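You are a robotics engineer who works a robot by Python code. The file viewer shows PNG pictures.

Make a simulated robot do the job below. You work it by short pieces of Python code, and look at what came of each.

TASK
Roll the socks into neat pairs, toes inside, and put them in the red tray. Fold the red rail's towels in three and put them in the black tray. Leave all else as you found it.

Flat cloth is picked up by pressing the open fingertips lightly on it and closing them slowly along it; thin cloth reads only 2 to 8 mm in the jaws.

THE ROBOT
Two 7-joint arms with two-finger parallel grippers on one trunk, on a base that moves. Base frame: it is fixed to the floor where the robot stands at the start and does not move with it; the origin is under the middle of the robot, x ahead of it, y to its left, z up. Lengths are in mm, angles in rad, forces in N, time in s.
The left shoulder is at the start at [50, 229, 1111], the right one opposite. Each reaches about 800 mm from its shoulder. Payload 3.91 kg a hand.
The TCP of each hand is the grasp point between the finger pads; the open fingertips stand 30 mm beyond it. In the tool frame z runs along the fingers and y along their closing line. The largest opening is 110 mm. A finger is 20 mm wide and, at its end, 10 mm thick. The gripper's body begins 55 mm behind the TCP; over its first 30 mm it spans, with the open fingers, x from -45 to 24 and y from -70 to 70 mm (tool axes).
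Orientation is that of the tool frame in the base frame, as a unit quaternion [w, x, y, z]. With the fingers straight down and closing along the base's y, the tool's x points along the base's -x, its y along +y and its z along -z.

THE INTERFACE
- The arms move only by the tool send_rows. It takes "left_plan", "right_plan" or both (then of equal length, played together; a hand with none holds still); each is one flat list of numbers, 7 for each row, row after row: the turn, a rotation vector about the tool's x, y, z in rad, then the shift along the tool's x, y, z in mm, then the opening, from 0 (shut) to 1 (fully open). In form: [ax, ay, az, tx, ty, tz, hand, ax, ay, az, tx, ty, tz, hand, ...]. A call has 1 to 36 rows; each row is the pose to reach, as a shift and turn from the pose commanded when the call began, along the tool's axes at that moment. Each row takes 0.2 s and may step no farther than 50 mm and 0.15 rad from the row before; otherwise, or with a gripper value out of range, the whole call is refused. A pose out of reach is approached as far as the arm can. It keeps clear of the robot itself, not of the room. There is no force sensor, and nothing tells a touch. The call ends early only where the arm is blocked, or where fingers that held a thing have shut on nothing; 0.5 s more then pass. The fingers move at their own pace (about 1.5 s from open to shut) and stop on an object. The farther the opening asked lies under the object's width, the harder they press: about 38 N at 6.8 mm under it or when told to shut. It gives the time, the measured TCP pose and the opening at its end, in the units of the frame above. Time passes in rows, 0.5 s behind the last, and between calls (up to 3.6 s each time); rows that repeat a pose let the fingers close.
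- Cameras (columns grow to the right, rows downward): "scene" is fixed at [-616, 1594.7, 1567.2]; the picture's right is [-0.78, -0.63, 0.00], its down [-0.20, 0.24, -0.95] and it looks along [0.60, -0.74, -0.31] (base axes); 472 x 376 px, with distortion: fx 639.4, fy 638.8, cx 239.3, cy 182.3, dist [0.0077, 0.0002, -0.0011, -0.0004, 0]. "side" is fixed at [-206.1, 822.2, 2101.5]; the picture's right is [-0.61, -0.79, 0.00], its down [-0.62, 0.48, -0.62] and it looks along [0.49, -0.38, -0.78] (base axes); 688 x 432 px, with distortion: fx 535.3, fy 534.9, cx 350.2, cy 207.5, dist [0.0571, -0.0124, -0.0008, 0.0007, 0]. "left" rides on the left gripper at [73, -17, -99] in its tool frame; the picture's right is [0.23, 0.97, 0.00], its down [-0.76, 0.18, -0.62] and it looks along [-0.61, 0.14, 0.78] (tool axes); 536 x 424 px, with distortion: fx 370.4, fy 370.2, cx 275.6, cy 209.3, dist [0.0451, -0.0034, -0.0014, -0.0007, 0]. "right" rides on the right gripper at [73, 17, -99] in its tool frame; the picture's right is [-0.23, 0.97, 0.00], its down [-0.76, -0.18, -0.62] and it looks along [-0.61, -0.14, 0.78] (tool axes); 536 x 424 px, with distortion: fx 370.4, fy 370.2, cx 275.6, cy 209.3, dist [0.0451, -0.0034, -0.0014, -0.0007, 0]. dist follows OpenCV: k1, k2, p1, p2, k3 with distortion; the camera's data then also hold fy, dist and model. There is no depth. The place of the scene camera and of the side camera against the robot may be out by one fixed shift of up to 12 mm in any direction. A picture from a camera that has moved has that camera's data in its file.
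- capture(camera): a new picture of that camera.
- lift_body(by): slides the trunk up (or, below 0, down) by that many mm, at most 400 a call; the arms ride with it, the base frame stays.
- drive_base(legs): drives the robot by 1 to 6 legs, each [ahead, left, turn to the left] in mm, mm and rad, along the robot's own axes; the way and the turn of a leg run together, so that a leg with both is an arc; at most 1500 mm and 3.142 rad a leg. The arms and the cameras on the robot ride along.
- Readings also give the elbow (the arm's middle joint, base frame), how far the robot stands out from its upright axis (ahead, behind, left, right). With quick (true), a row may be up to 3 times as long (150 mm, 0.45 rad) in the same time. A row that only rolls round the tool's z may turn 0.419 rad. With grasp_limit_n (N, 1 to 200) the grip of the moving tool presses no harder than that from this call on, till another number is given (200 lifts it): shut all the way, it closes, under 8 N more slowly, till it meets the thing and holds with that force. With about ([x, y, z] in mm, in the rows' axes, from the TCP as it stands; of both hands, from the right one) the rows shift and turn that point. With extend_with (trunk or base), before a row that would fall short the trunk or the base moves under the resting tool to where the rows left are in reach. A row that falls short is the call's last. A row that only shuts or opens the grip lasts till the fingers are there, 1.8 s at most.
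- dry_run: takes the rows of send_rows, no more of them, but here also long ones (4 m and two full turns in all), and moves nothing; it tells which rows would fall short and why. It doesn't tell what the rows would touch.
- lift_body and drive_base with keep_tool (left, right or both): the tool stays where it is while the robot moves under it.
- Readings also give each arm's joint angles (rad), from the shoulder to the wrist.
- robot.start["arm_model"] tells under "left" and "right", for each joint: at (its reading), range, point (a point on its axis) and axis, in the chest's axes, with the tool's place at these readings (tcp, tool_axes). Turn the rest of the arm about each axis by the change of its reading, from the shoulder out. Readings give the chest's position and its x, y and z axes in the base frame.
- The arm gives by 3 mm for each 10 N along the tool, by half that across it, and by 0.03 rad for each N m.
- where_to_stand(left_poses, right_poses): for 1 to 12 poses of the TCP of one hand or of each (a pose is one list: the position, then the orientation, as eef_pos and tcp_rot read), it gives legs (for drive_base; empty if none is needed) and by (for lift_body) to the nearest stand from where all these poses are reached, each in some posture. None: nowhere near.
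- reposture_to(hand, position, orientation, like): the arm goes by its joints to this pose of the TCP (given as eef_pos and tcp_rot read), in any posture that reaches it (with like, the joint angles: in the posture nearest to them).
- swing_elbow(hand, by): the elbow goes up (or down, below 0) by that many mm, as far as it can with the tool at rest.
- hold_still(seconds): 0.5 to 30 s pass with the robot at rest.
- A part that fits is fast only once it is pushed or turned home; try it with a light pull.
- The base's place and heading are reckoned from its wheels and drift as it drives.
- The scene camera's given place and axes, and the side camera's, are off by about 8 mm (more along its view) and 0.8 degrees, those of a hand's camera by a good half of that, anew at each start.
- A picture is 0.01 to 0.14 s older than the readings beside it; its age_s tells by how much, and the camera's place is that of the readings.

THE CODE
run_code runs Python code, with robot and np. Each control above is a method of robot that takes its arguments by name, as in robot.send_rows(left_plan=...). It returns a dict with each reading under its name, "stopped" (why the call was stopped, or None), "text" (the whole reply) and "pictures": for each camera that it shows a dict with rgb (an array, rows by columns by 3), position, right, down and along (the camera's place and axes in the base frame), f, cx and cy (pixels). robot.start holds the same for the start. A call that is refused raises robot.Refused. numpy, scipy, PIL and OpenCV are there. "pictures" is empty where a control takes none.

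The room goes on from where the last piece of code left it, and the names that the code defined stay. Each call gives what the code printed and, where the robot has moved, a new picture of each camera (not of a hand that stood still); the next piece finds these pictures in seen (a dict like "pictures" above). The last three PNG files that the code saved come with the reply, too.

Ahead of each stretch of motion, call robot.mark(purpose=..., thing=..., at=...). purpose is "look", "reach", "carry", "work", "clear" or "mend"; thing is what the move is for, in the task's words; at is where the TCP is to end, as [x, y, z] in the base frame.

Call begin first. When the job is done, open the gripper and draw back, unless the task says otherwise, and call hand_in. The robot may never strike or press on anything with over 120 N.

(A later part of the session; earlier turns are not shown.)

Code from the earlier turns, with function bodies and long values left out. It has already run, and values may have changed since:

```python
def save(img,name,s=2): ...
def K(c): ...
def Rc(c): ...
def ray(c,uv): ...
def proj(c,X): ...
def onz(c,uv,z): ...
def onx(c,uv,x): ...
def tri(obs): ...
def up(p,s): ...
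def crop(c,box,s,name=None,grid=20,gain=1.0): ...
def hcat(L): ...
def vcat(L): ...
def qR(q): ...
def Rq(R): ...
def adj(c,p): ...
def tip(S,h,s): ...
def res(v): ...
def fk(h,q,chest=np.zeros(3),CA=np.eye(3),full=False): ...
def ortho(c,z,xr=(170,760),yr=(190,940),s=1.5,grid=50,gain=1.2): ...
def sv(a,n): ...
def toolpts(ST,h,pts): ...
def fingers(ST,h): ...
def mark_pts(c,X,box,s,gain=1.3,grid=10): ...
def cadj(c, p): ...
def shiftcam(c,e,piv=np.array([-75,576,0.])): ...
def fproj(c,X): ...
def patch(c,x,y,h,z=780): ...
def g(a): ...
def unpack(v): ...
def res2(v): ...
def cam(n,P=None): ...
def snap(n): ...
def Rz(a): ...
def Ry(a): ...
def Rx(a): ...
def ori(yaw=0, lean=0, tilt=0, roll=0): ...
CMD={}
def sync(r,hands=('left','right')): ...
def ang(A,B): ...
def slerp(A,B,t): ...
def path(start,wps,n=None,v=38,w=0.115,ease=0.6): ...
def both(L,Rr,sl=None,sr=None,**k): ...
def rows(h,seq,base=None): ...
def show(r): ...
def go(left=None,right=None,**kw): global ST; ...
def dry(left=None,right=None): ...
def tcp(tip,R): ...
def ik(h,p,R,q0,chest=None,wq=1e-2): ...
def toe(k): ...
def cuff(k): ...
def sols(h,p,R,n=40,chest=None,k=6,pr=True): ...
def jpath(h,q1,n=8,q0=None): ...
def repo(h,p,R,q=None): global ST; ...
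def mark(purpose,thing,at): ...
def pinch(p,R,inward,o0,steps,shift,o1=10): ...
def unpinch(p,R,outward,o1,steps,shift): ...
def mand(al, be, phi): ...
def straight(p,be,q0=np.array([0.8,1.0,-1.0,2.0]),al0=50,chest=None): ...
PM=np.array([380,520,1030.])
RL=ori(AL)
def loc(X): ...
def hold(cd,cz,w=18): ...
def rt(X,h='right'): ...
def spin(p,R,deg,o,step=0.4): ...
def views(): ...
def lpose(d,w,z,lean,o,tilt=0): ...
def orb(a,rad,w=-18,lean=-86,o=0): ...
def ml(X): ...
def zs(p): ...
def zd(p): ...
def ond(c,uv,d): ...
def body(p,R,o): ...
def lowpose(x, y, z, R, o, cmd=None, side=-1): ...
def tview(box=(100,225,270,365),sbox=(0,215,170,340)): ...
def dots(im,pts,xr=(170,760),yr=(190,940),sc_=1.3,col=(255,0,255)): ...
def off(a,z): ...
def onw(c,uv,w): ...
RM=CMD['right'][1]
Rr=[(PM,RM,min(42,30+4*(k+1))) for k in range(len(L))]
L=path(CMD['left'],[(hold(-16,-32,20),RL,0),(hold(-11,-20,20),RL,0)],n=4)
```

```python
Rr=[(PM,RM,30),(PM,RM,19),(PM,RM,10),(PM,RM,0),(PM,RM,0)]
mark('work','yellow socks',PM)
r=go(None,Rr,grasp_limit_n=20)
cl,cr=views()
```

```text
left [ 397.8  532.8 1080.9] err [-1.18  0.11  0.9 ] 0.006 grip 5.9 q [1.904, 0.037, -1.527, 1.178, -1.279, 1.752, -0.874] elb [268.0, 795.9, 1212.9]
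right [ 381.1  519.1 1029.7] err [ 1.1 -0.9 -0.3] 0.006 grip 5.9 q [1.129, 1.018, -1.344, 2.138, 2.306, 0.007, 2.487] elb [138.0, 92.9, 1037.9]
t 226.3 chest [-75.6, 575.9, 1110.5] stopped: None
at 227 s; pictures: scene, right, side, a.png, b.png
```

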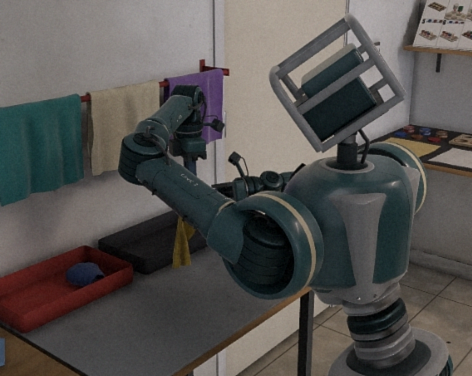

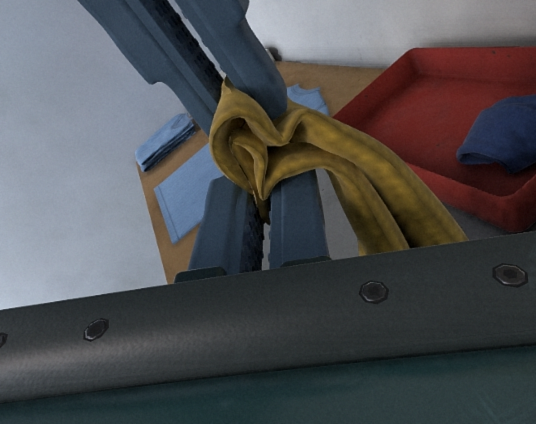

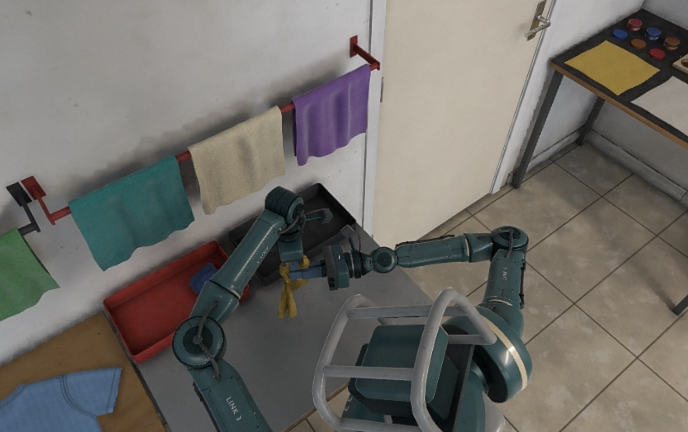

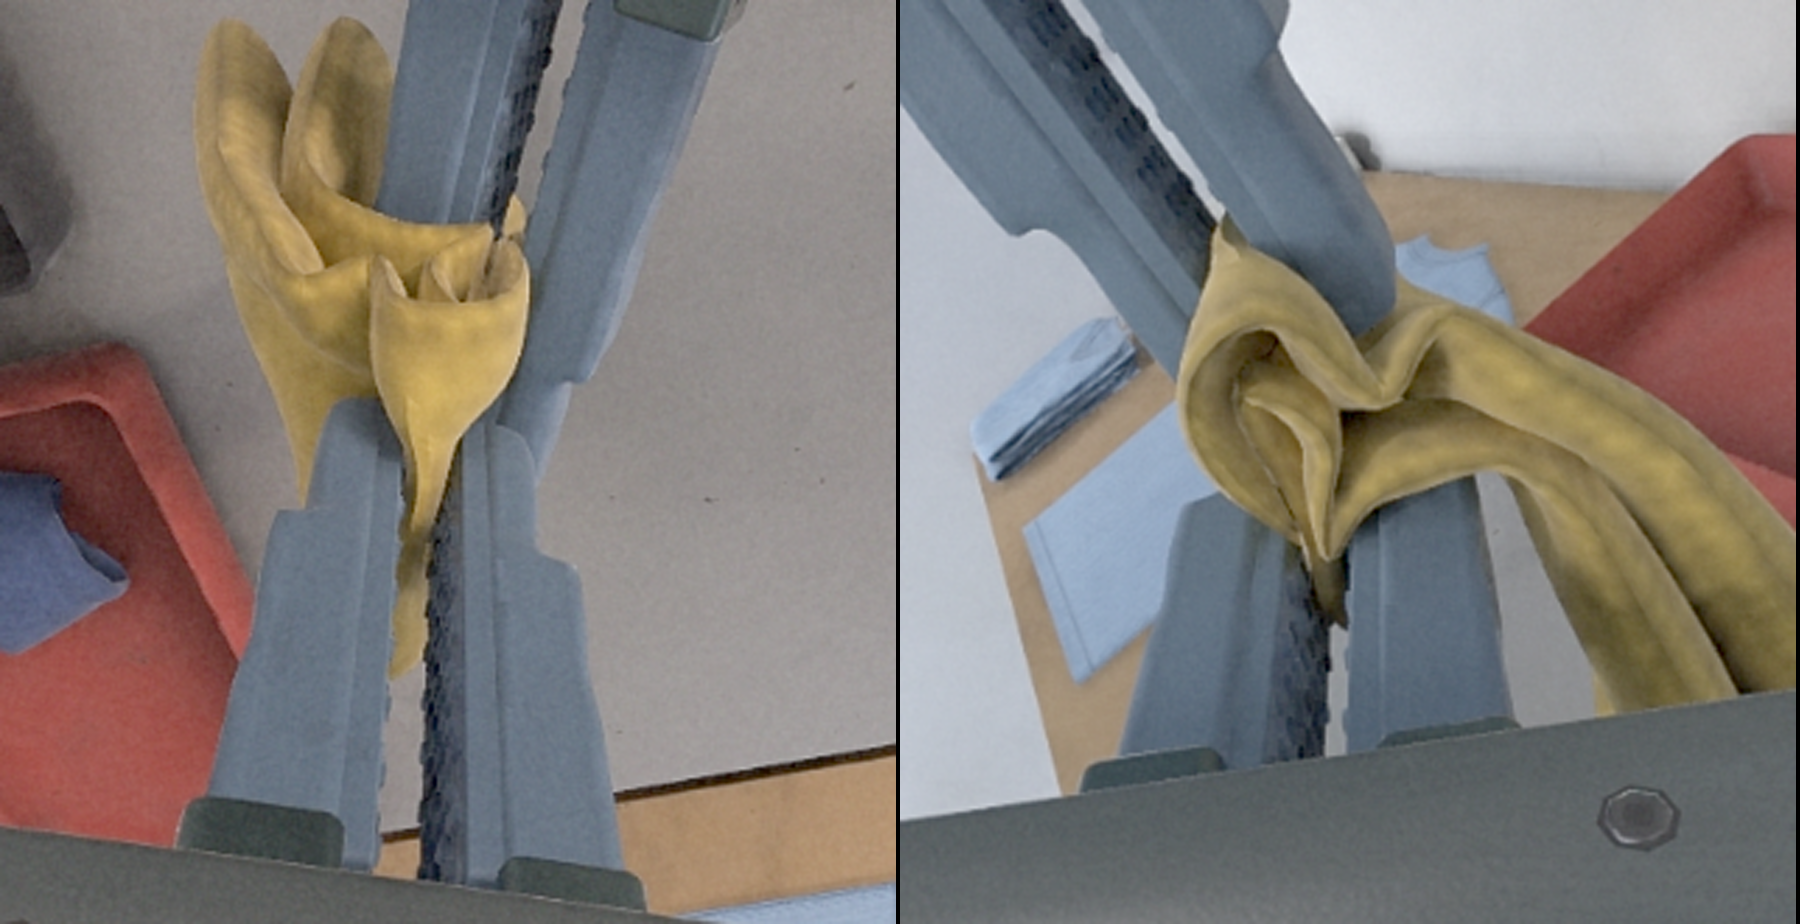

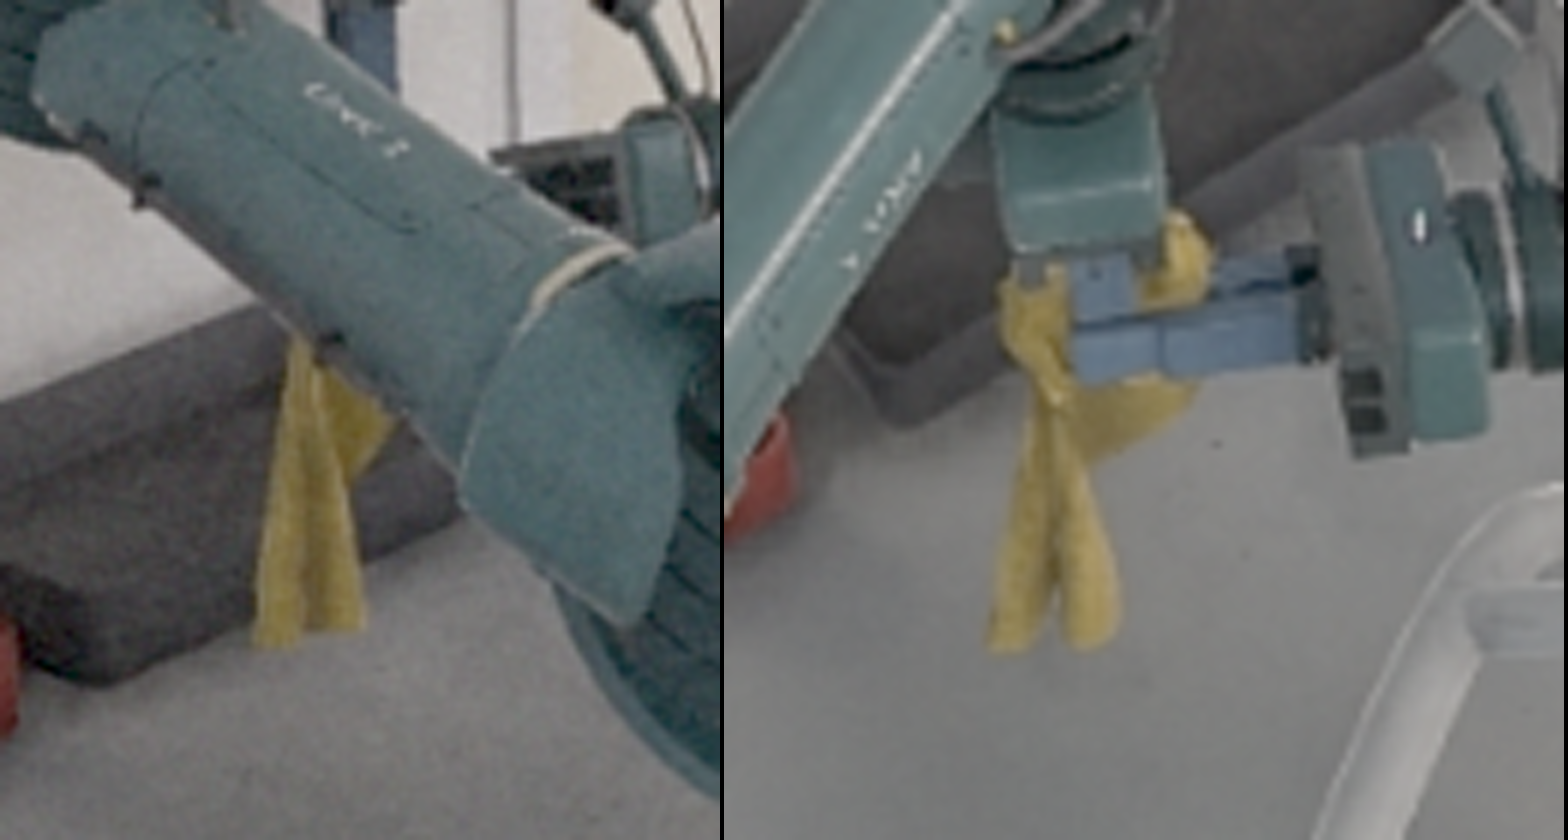

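```python
L0=[(hold(-12,-22,20),RL,16),(hold(-14,-30,22),RL,26),(hold(-15,-45,32),RL,30)]
mark('clear','yellow socks',L0[-1][0])
Lp=path(L0[-1],[lpose(18,80,50,-22,40),lpose(24,112,5,-55,48),lpose(26,108,-45,-80,50)],n=16,ease=0.3)
L=L0+Lp
Rr=[(PM,RM,0)]*4+spin(PM,RM,-335,0)
print(len(L),len(Rr))
r=dry(L,Rr)
if 'every row' in r['text']:
    mark('work','yellow socks',PM)
    r=go(L,Rr); PHI=405
    cl,cr=views()
```

```text
19 19
every row is in reach
left [466.6 630.3 990.1] err [ 0.17  0.19 -0.11] 0.004 grip 50.0 q [1.25, 0.298, -1.061, 0.719, -0.679, 1.716, -1.573] elb [264.1, 879.2, 1025.1]
right [ 380.   520.3 1029.9] err [ 0.   0.3 -0.1] 0.006 grip 4.2 q [1.114, 1.014, -1.328, 2.138, 0.298, -0.002, -1.37] elb [137.9, 93.9, 1035.0]
t 230.8 chest [-75.6, 575.9, 1110.7] stopped: None
at 232 s; pictures: scene, right, left, side, a.png, b.png
```

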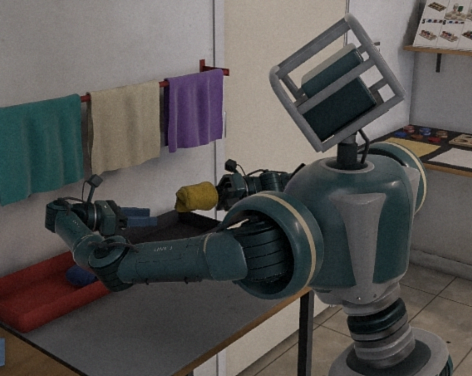

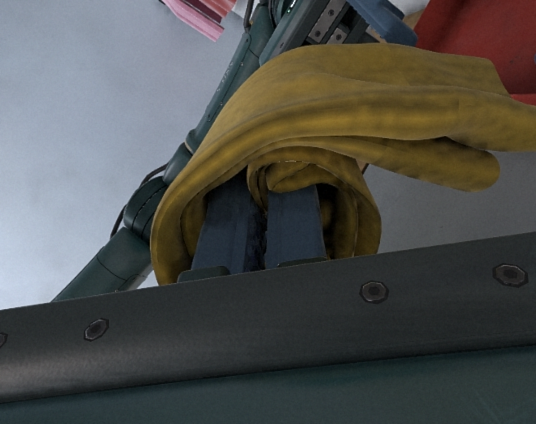

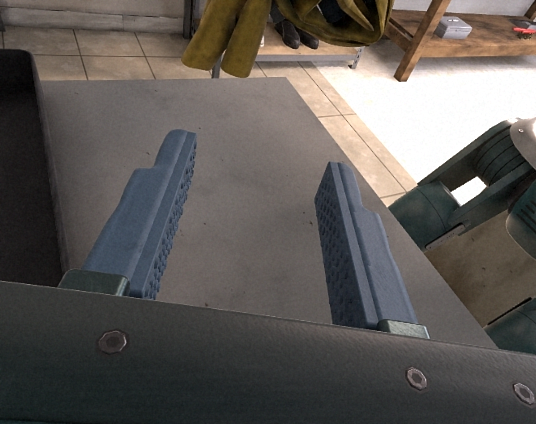

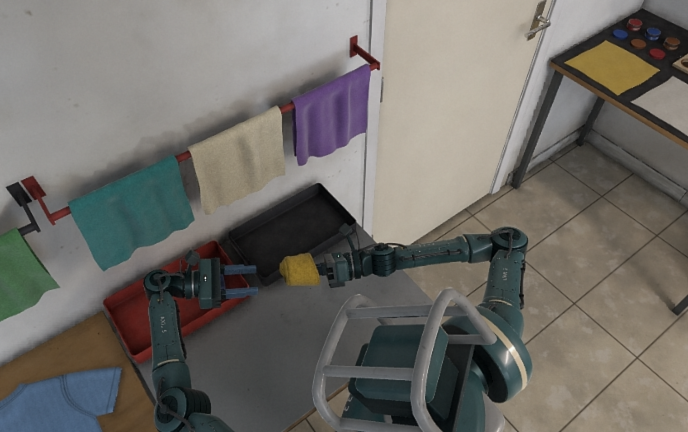

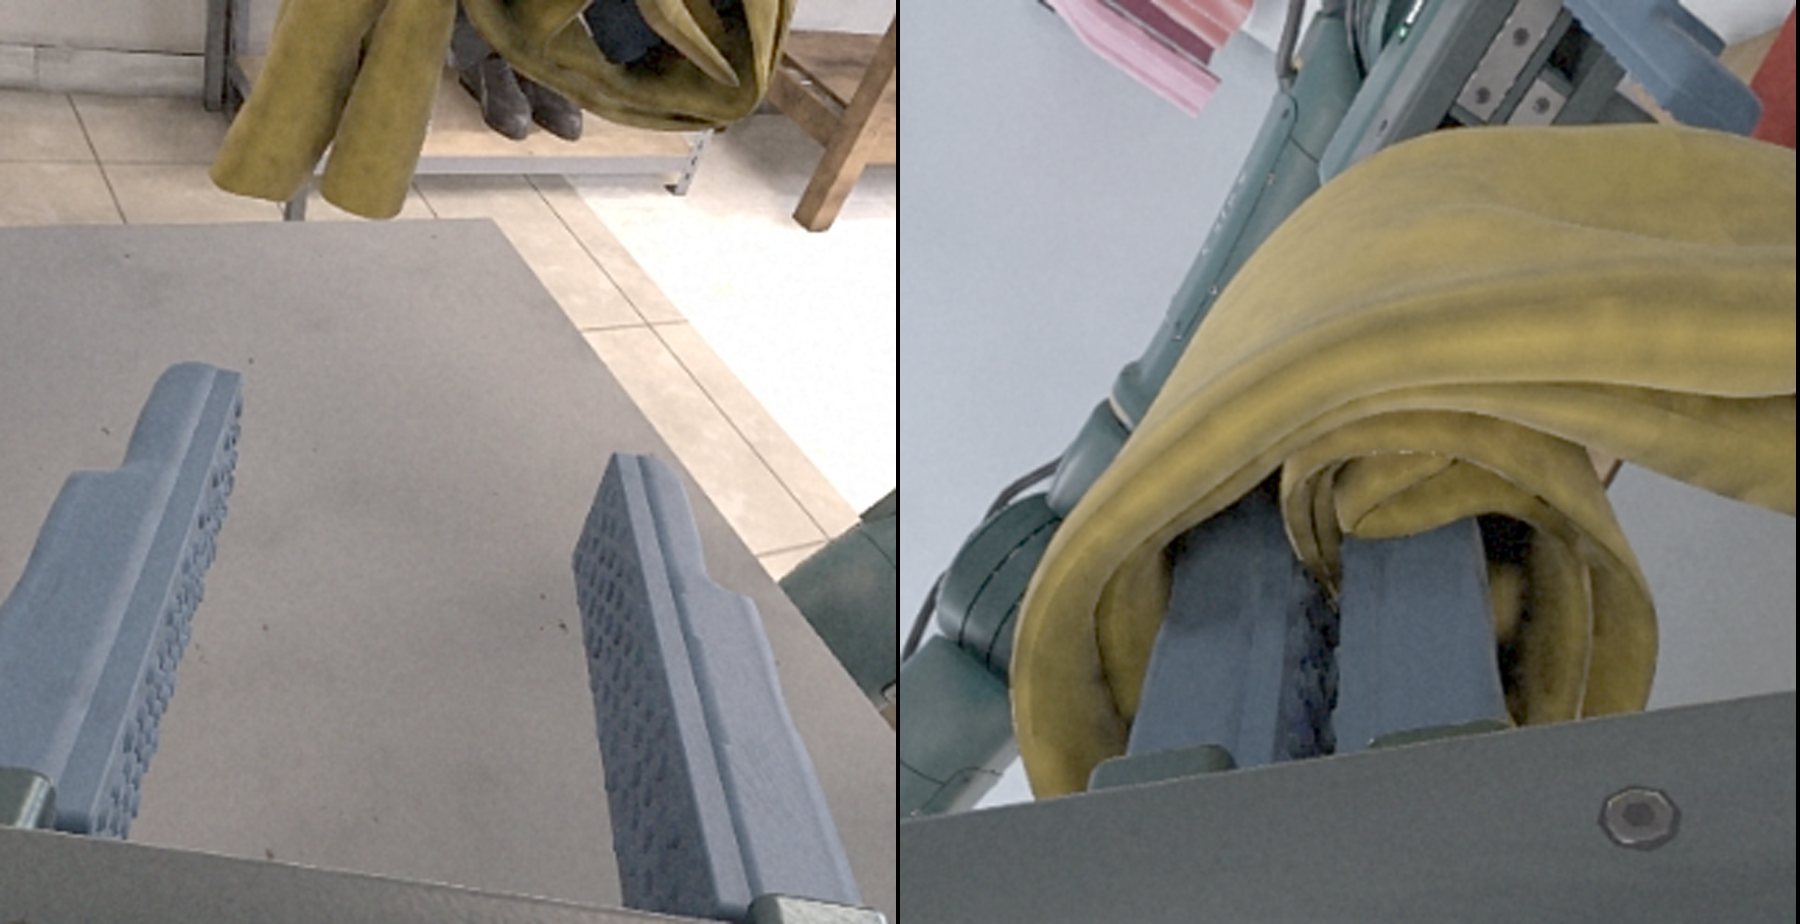

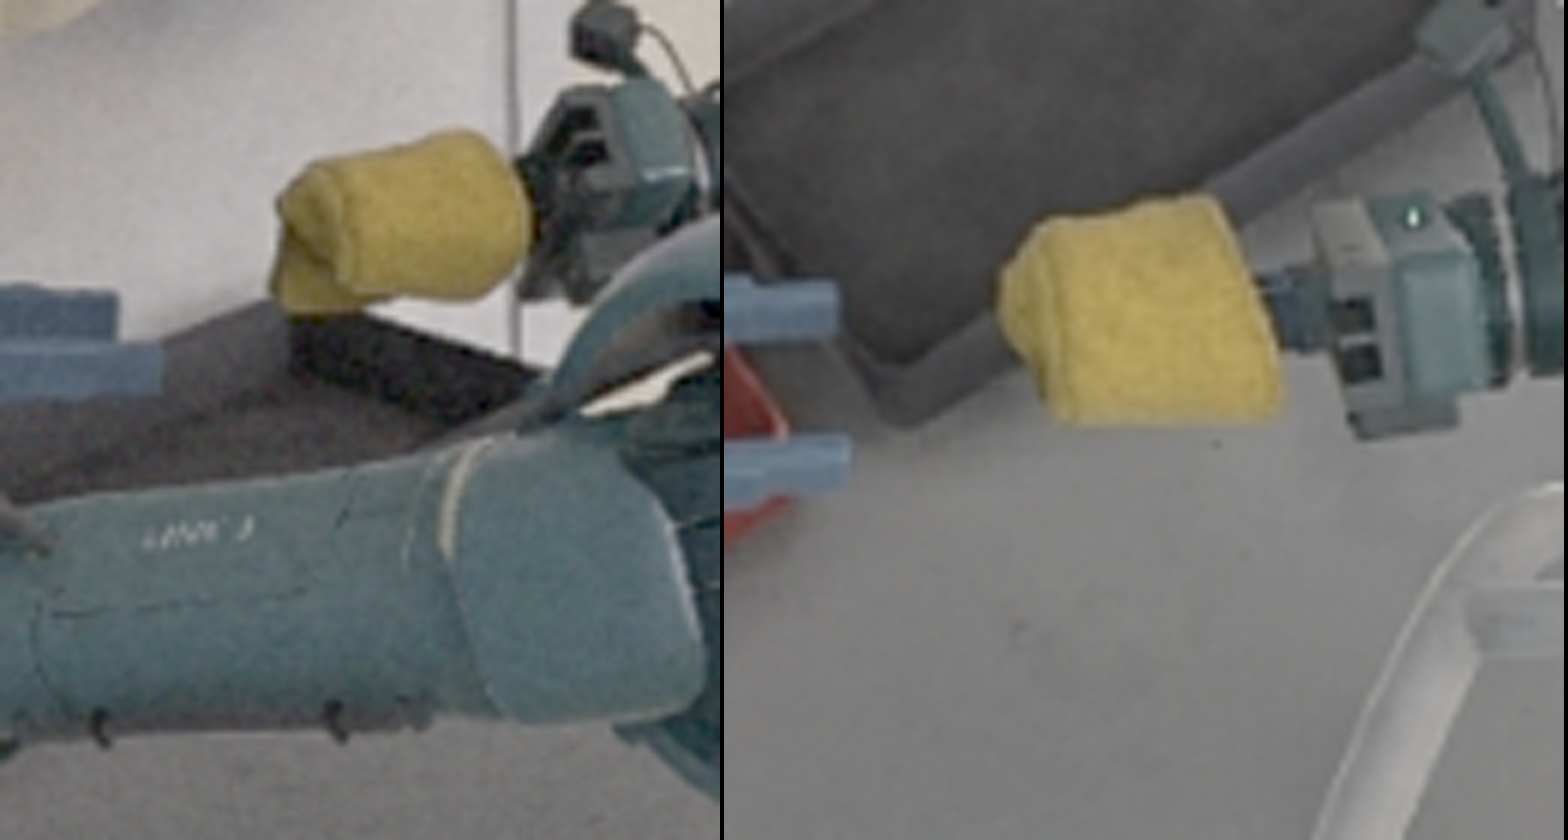

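```python
csc,csd=snap('scene'),snap('side')
sv(vcat([hcat([crop(cl,(160,0,420,110),4,gain=1.6),crop(csc,(165,165,255,225),8,gain=1.8,grid=10)]),hcat([crop(cr,(130,20,536,300),2.5,gain=1.8),crop(csd,(270,235,350,300),10,gain=1.8,grid=10)])]),'a.png')
for uv in ((186,65),(210,72),(226,66),(250,78),(275,0),(377,45),(392,5),(330,22)):
    print('L',uv,[onw(cl,uv,w).round(0) for w in (20,35,50)])
for uv in ((498,158),(490,188),(535,105),(492,62),(152,250),(381,225),(300,105),(300,45)):
    print('R',uv,[onw(cr,uv,w).round(0) for w in (-30,-15,0,20,45)])
```

```text
L (186, 65) [array([ 71.,  20., -59.]), array([ 69.,  35., -50.]), array([ 66.,  50., -42.])]
L (210, 72) [array([ 58.,  20., -60.]), array([ 56.,  35., -51.]), array([ 55.,  50., -43.])]
L (226, 66) [array([ 49.,  20., -54.]), array([ 48.,  35., -46.]), array([ 48.,  50., -38.])]
L (250, 78) [array([ 35.,  20., -58.]), array([ 35.,  35., -49.]), array([ 36.,  50., -41.])]
L (275, 0) [array([ 30.,  20., -15.]), array([ 31.,  35., -10.]), array([31., 50., -5.])]
L (377, 45) [array([-27.,  20., -23.]), array([-22.,  35., -18.]), array([-17.,  50., -12.])]
L (392, 5) [array([-26.,  20.,  -4.]), array([-21.,  35.,   0.]), array([-16.,  50.,   5.])]
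L (330, 22) [array([  1.,  20., -18.]), array([  4.,  35., -13.]), array([ 6., 50., -7.])]
R (498, 158) [array([ 55., -30., -28.]), array([ 53., -15., -42.]), array([ 51.,   0., -55.]), array([ 48.,  20., -73.]), array([ 45.,  45., -96.])]
R (490, 188) [array([ 49., -30., -34.]), array([ 46., -15., -48.]), array([ 42.,   0., -63.]), array([ 38.,  20., -83.]), array([  32.,   45., -107.])]
R (535, 105) [array([ 67., -30., -24.]), array([ 67., -15., -36.]), array([ 68.,  -0., -49.]), array([ 68.,  20., -66.]), array([ 68.,  45., -87.])]
R (492, 62) [array([ 68., -30.,  -9.]), array([ 68., -15., -19.]), array([ 69.,  -0., -29.]), array([ 69.,  20., -41.]), array([ 70.,  45., -58.])]
R (152, 250) [array([-14., -30.,  26.]), array([-31., -15.,  24.]), array([-48.,  -0.,  22.]), array([-70.,  20.,  19.]), array([-97.,  45.,  15.])]
R (381, 225) [array([ 27., -30., -20.]), array([ 18., -15., -32.]), array([ 10.,  -0., -44.]), array([ -1.,  20., -60.]), array([-14.,  45., -80.])]
R (300, 105) [array([ 42., -30.,  16.]), array([ 37., -15.,  12.]), array([32., -0.,  7.]), array([26., 20.,  2.]), array([17., 45., -5.])]
R (300, 45) [array([ 51., -30.,  23.]), array([ 48., -15.,  20.]), array([45.,  0., 17.]), array([41., 20., 13.]), array([36., 45.,  8.])]
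at 235 s; pictures: a.png
```

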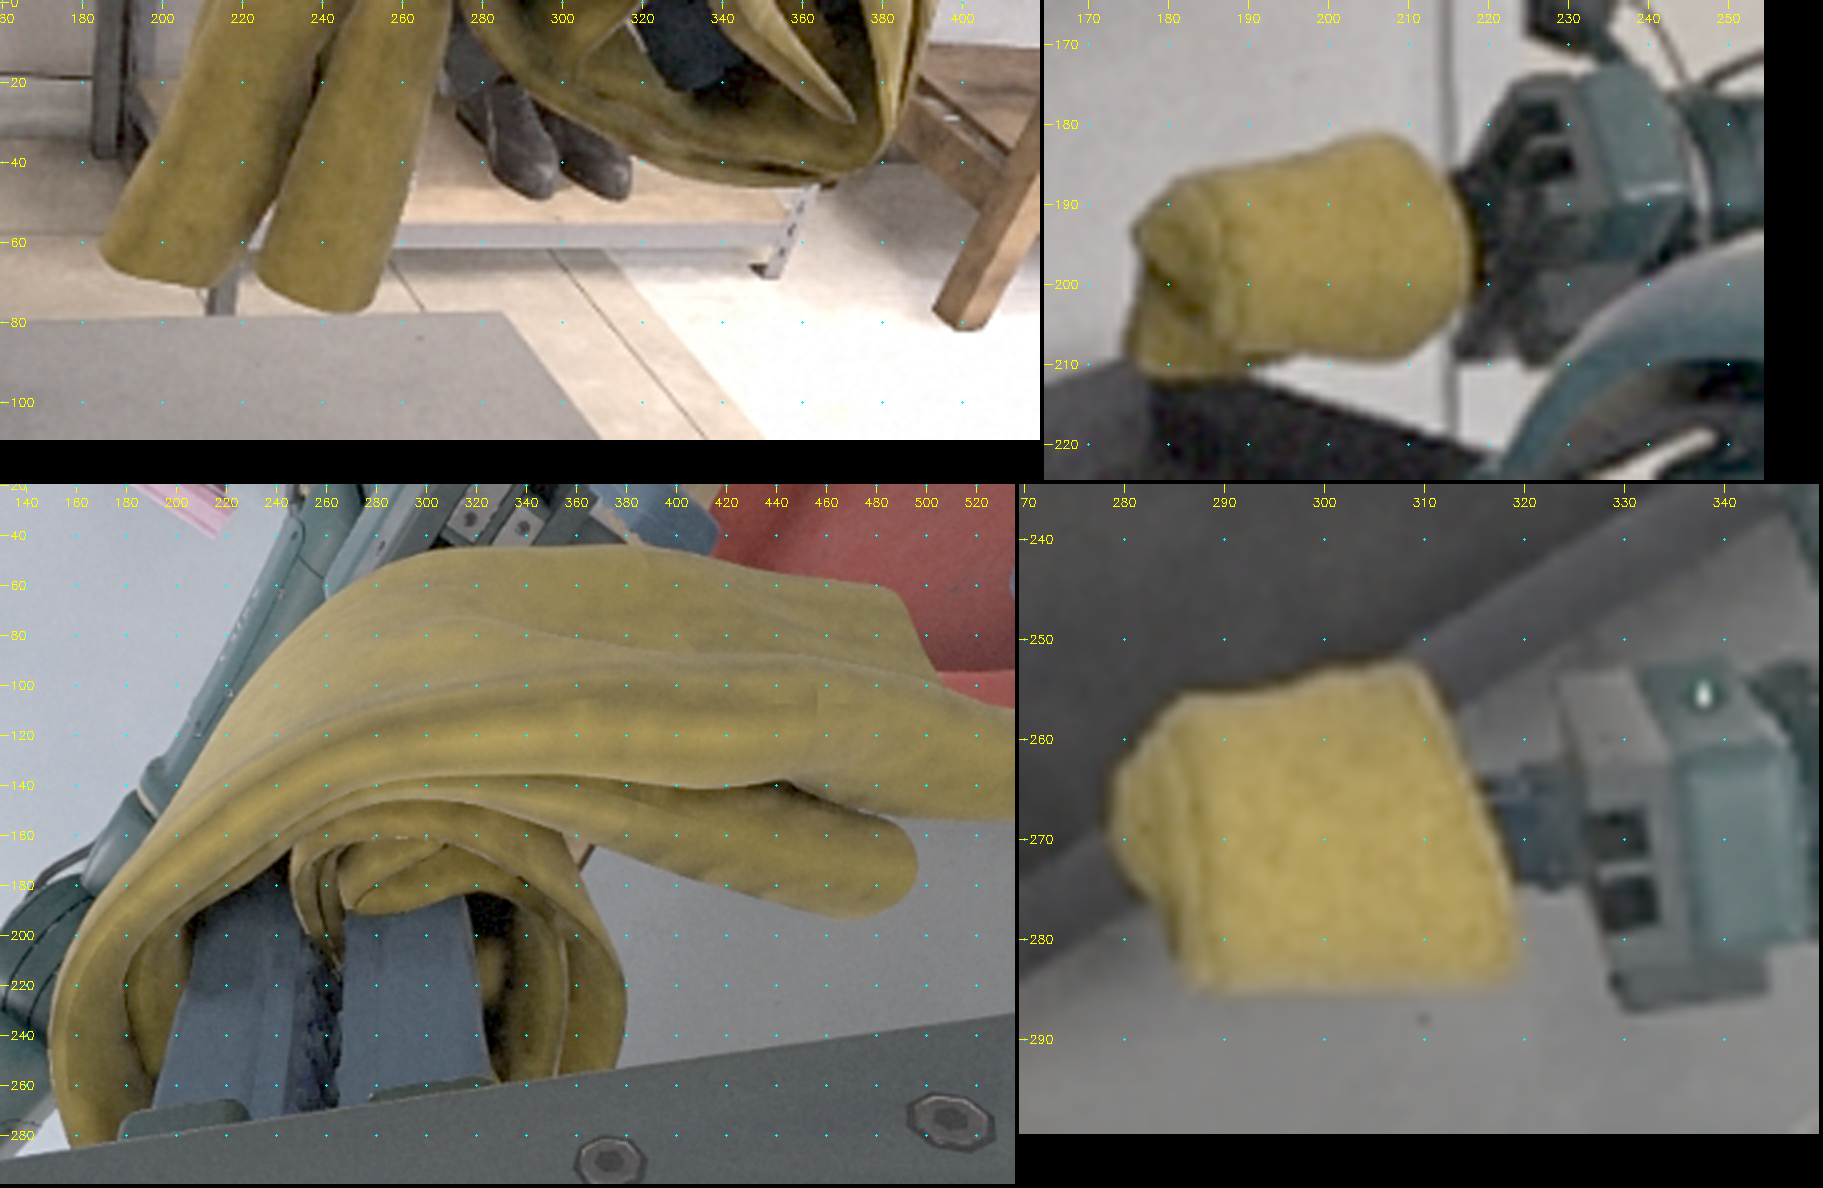

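```python
L=path(CMD['left'],[lpose(50,68,-36,-78,58),lpose(53,30,-41,-77,58),lpose(52,2,-47,-77,56)],n=7)
L+=[lpose(49,2,-47,-77,42),lpose(45,2,-47,-77,27),lpose(42,2,-47,-77,12),lpose(40,2,-47,-77,0),lpose(40,2,-47,-77,0)]
mark('reach','cuffs of the yellow socks',L[-1][0])
r=go(L,grasp_limit_n=12)
cl,cr=snap('left'),snap('right')
sv(hcat([crop(cl,(110,0,430,330),2.6,gain=1.6,grid=0),crop(cr,(130,0,536,330),2.6,gain=1.8,grid=0)]),'a.png')
sv(hcat([crop(snap('scene'),(130,160,250,260),7,gain=1.8,grid=0),crop(snap('side'),(240,225,360,325),7,gain=1.8,grid=0)]),'b.png')
```

```text
left [429.9 529.3 989.4] err [ 0.01  0.   -0.35] 0.006 grip 34.3 q [1.213, 0.227, -1.1, 0.974, -0.752, 1.443, -1.429] elb [263.9, 857.0, 1012.2]
right [ 380.   520.2 1029.9] err [ 0.   0.2 -0.1] 0.001 grip 4.2 q [1.114, 1.014, -1.328, 2.138, 0.302, -0.002, -1.367] elb [137.9, 93.9, 1035.0]
t 237.5 chest [-75.6, 575.9, 1110.6] stopped: None
at 238 s; pictures: scene, left, side, a.png, b.png
```

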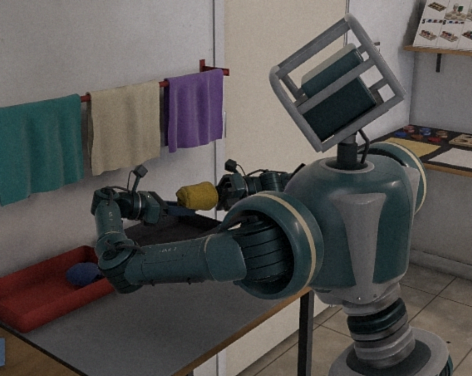

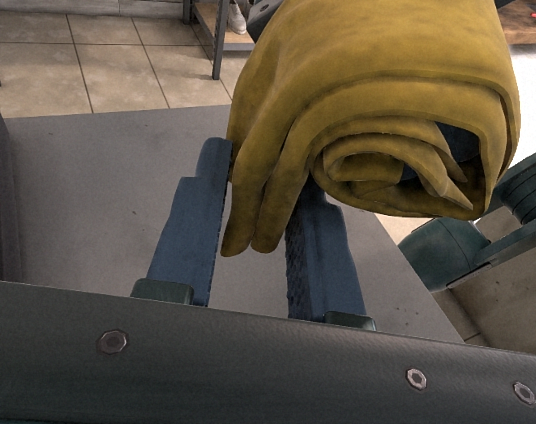

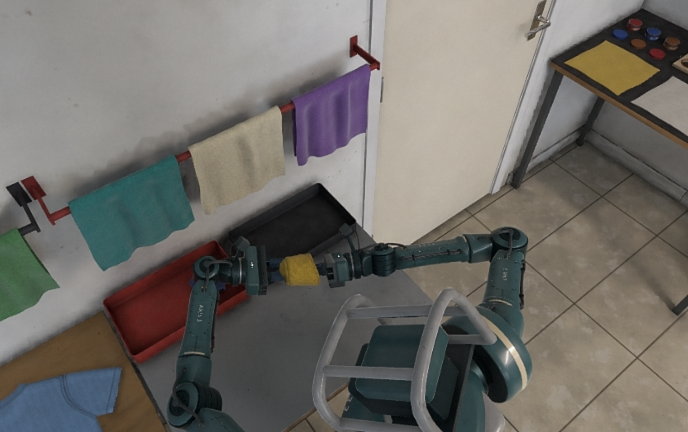

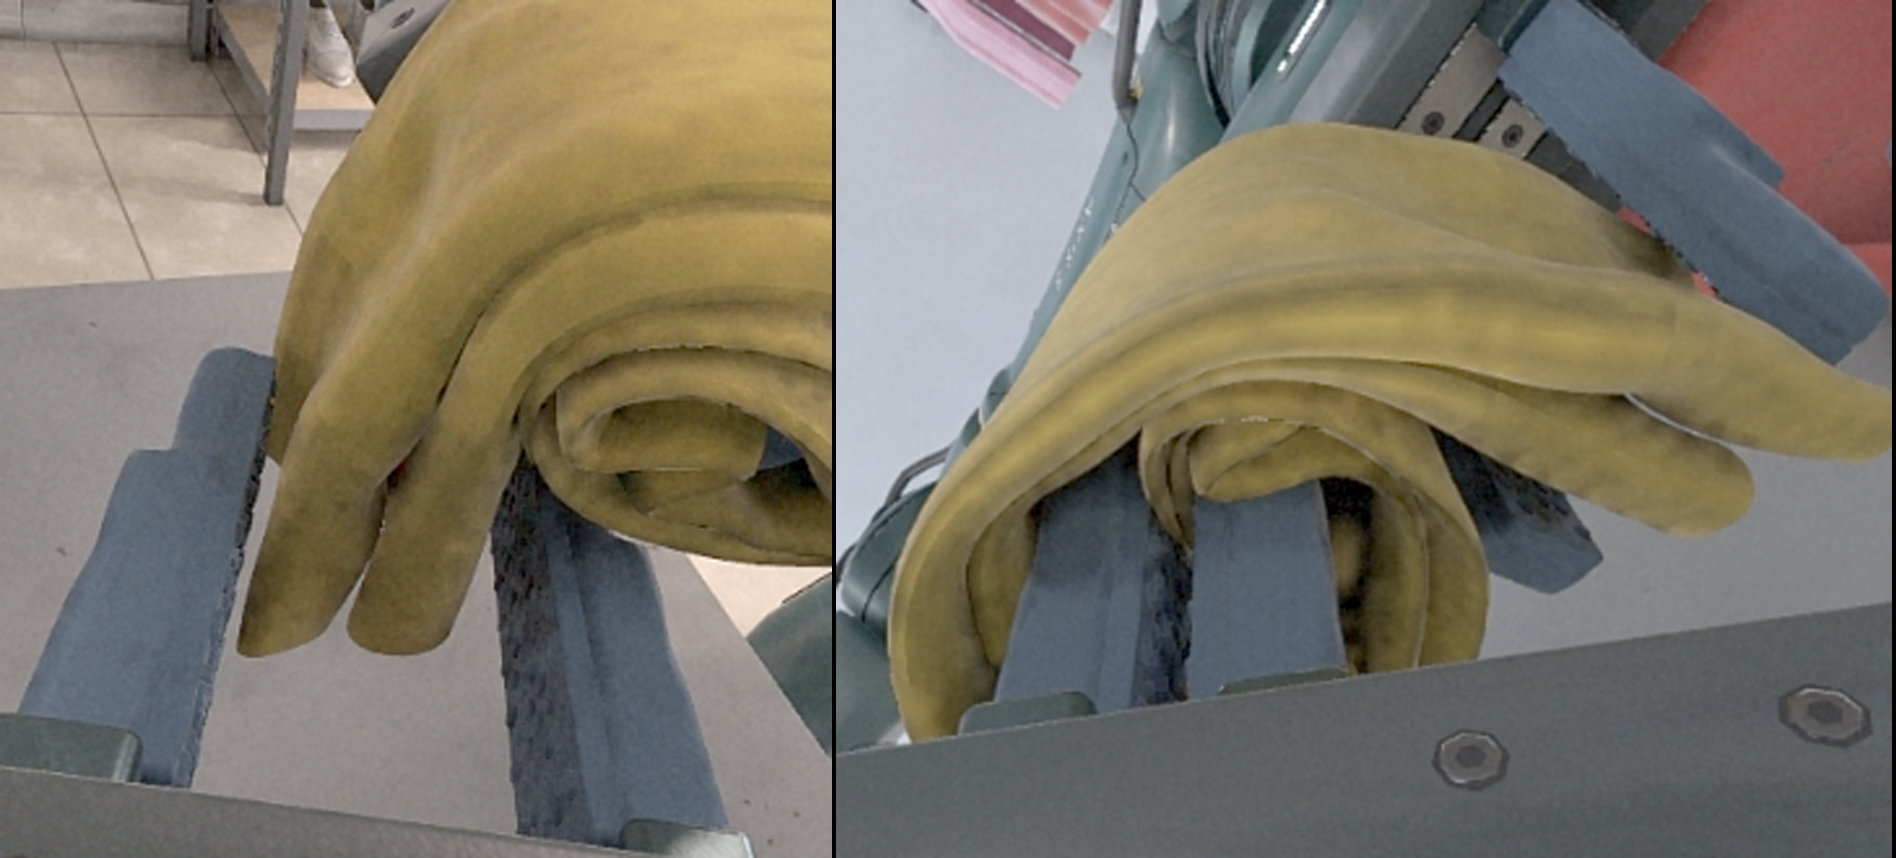

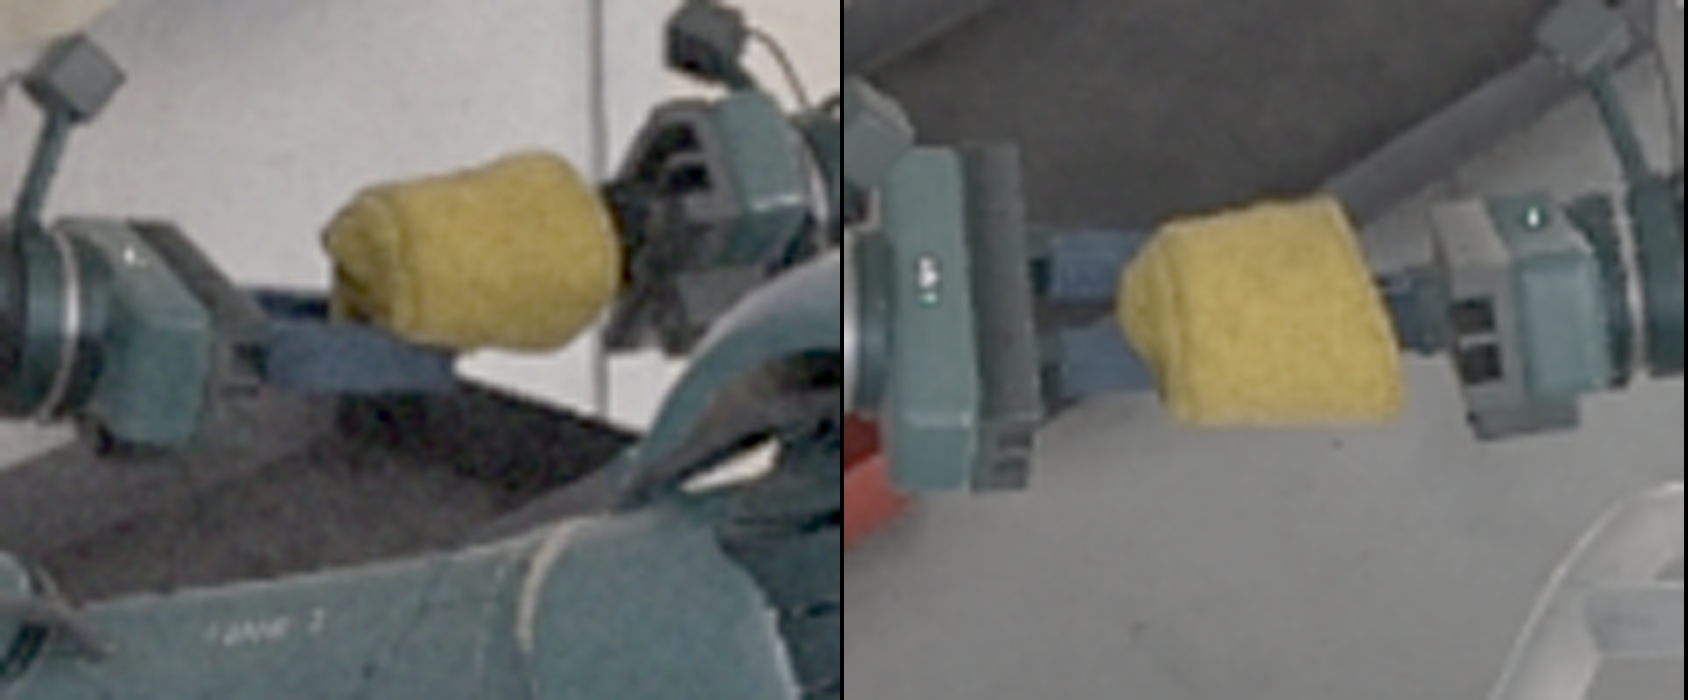

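```python
r=robot.capture(camera='left'); print(r['text'][:400])
cl,cr=snap('left'),snap('right')
sv(hcat([crop(cl,(110,0,536,330),2.2,gain=1.6,grid=0),crop(cr,(130,0,536,330),2.2,gain=1.8,grid=0)]),'a.png')
```

```text
taken
at 240 s; pictures: a.png
```

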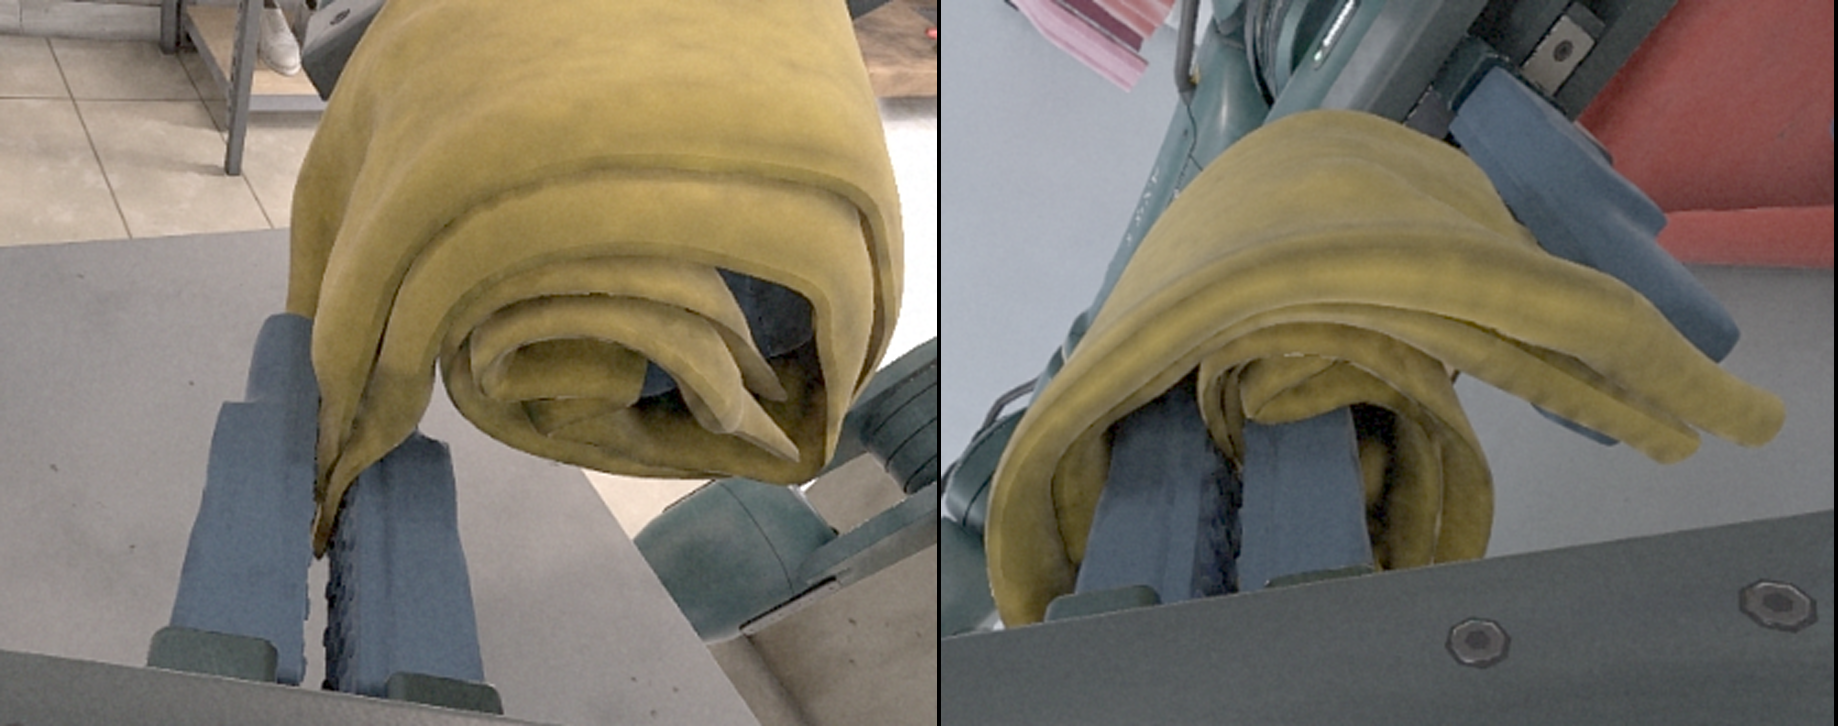

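```python
Rr=spin(PM,CMD['right'][1],-70,0,step=0.25)
L=path(CMD['left'],[lpose(30,3,-46,-79,0)],n=len(Rr))
mark('work','yellow socks',PM)
r=go(L,Rr,grasp_limit_n=20); PHI=475
cl,cr=snap('left'),snap('right')
sv(hcat([crop(cl,(110,0,536,330),2.2,gain=1.6,grid=0),crop(cr,(60,0,536,330),2.2,gain=1.8,grid=0)]),'a.png')
sv(hcat([crop(snap('scene'),(130,160,250,260),7,gain=1.8,grid=0),crop(snap('side'),(240,225,360,325),7,gain=1.8,grid=0)]),'b.png')
```

```text
left [421.5 534.8 991.5] err [-0.07 -0.18  1.78] 0.005 grip 4.5 q [1.178, 0.262, -1.079, 1.038, -0.733, 1.424, -1.429] elb [259.1, 868.2, 1003.1]
right [ 380.1  520.1 1029.1] err [ 0.1  0.1 -0.9] 0.003 grip 4.2 q [1.105, 1.012, -1.323, 2.138, -0.351, -0.002, -1.939] elb [138.0, 93.8, 1034.1]
t 241.7 chest [-75.6, 575.9, 1110.6] stopped: None
at 243 s; pictures: scene, right, left, side, a.png, b.png
```

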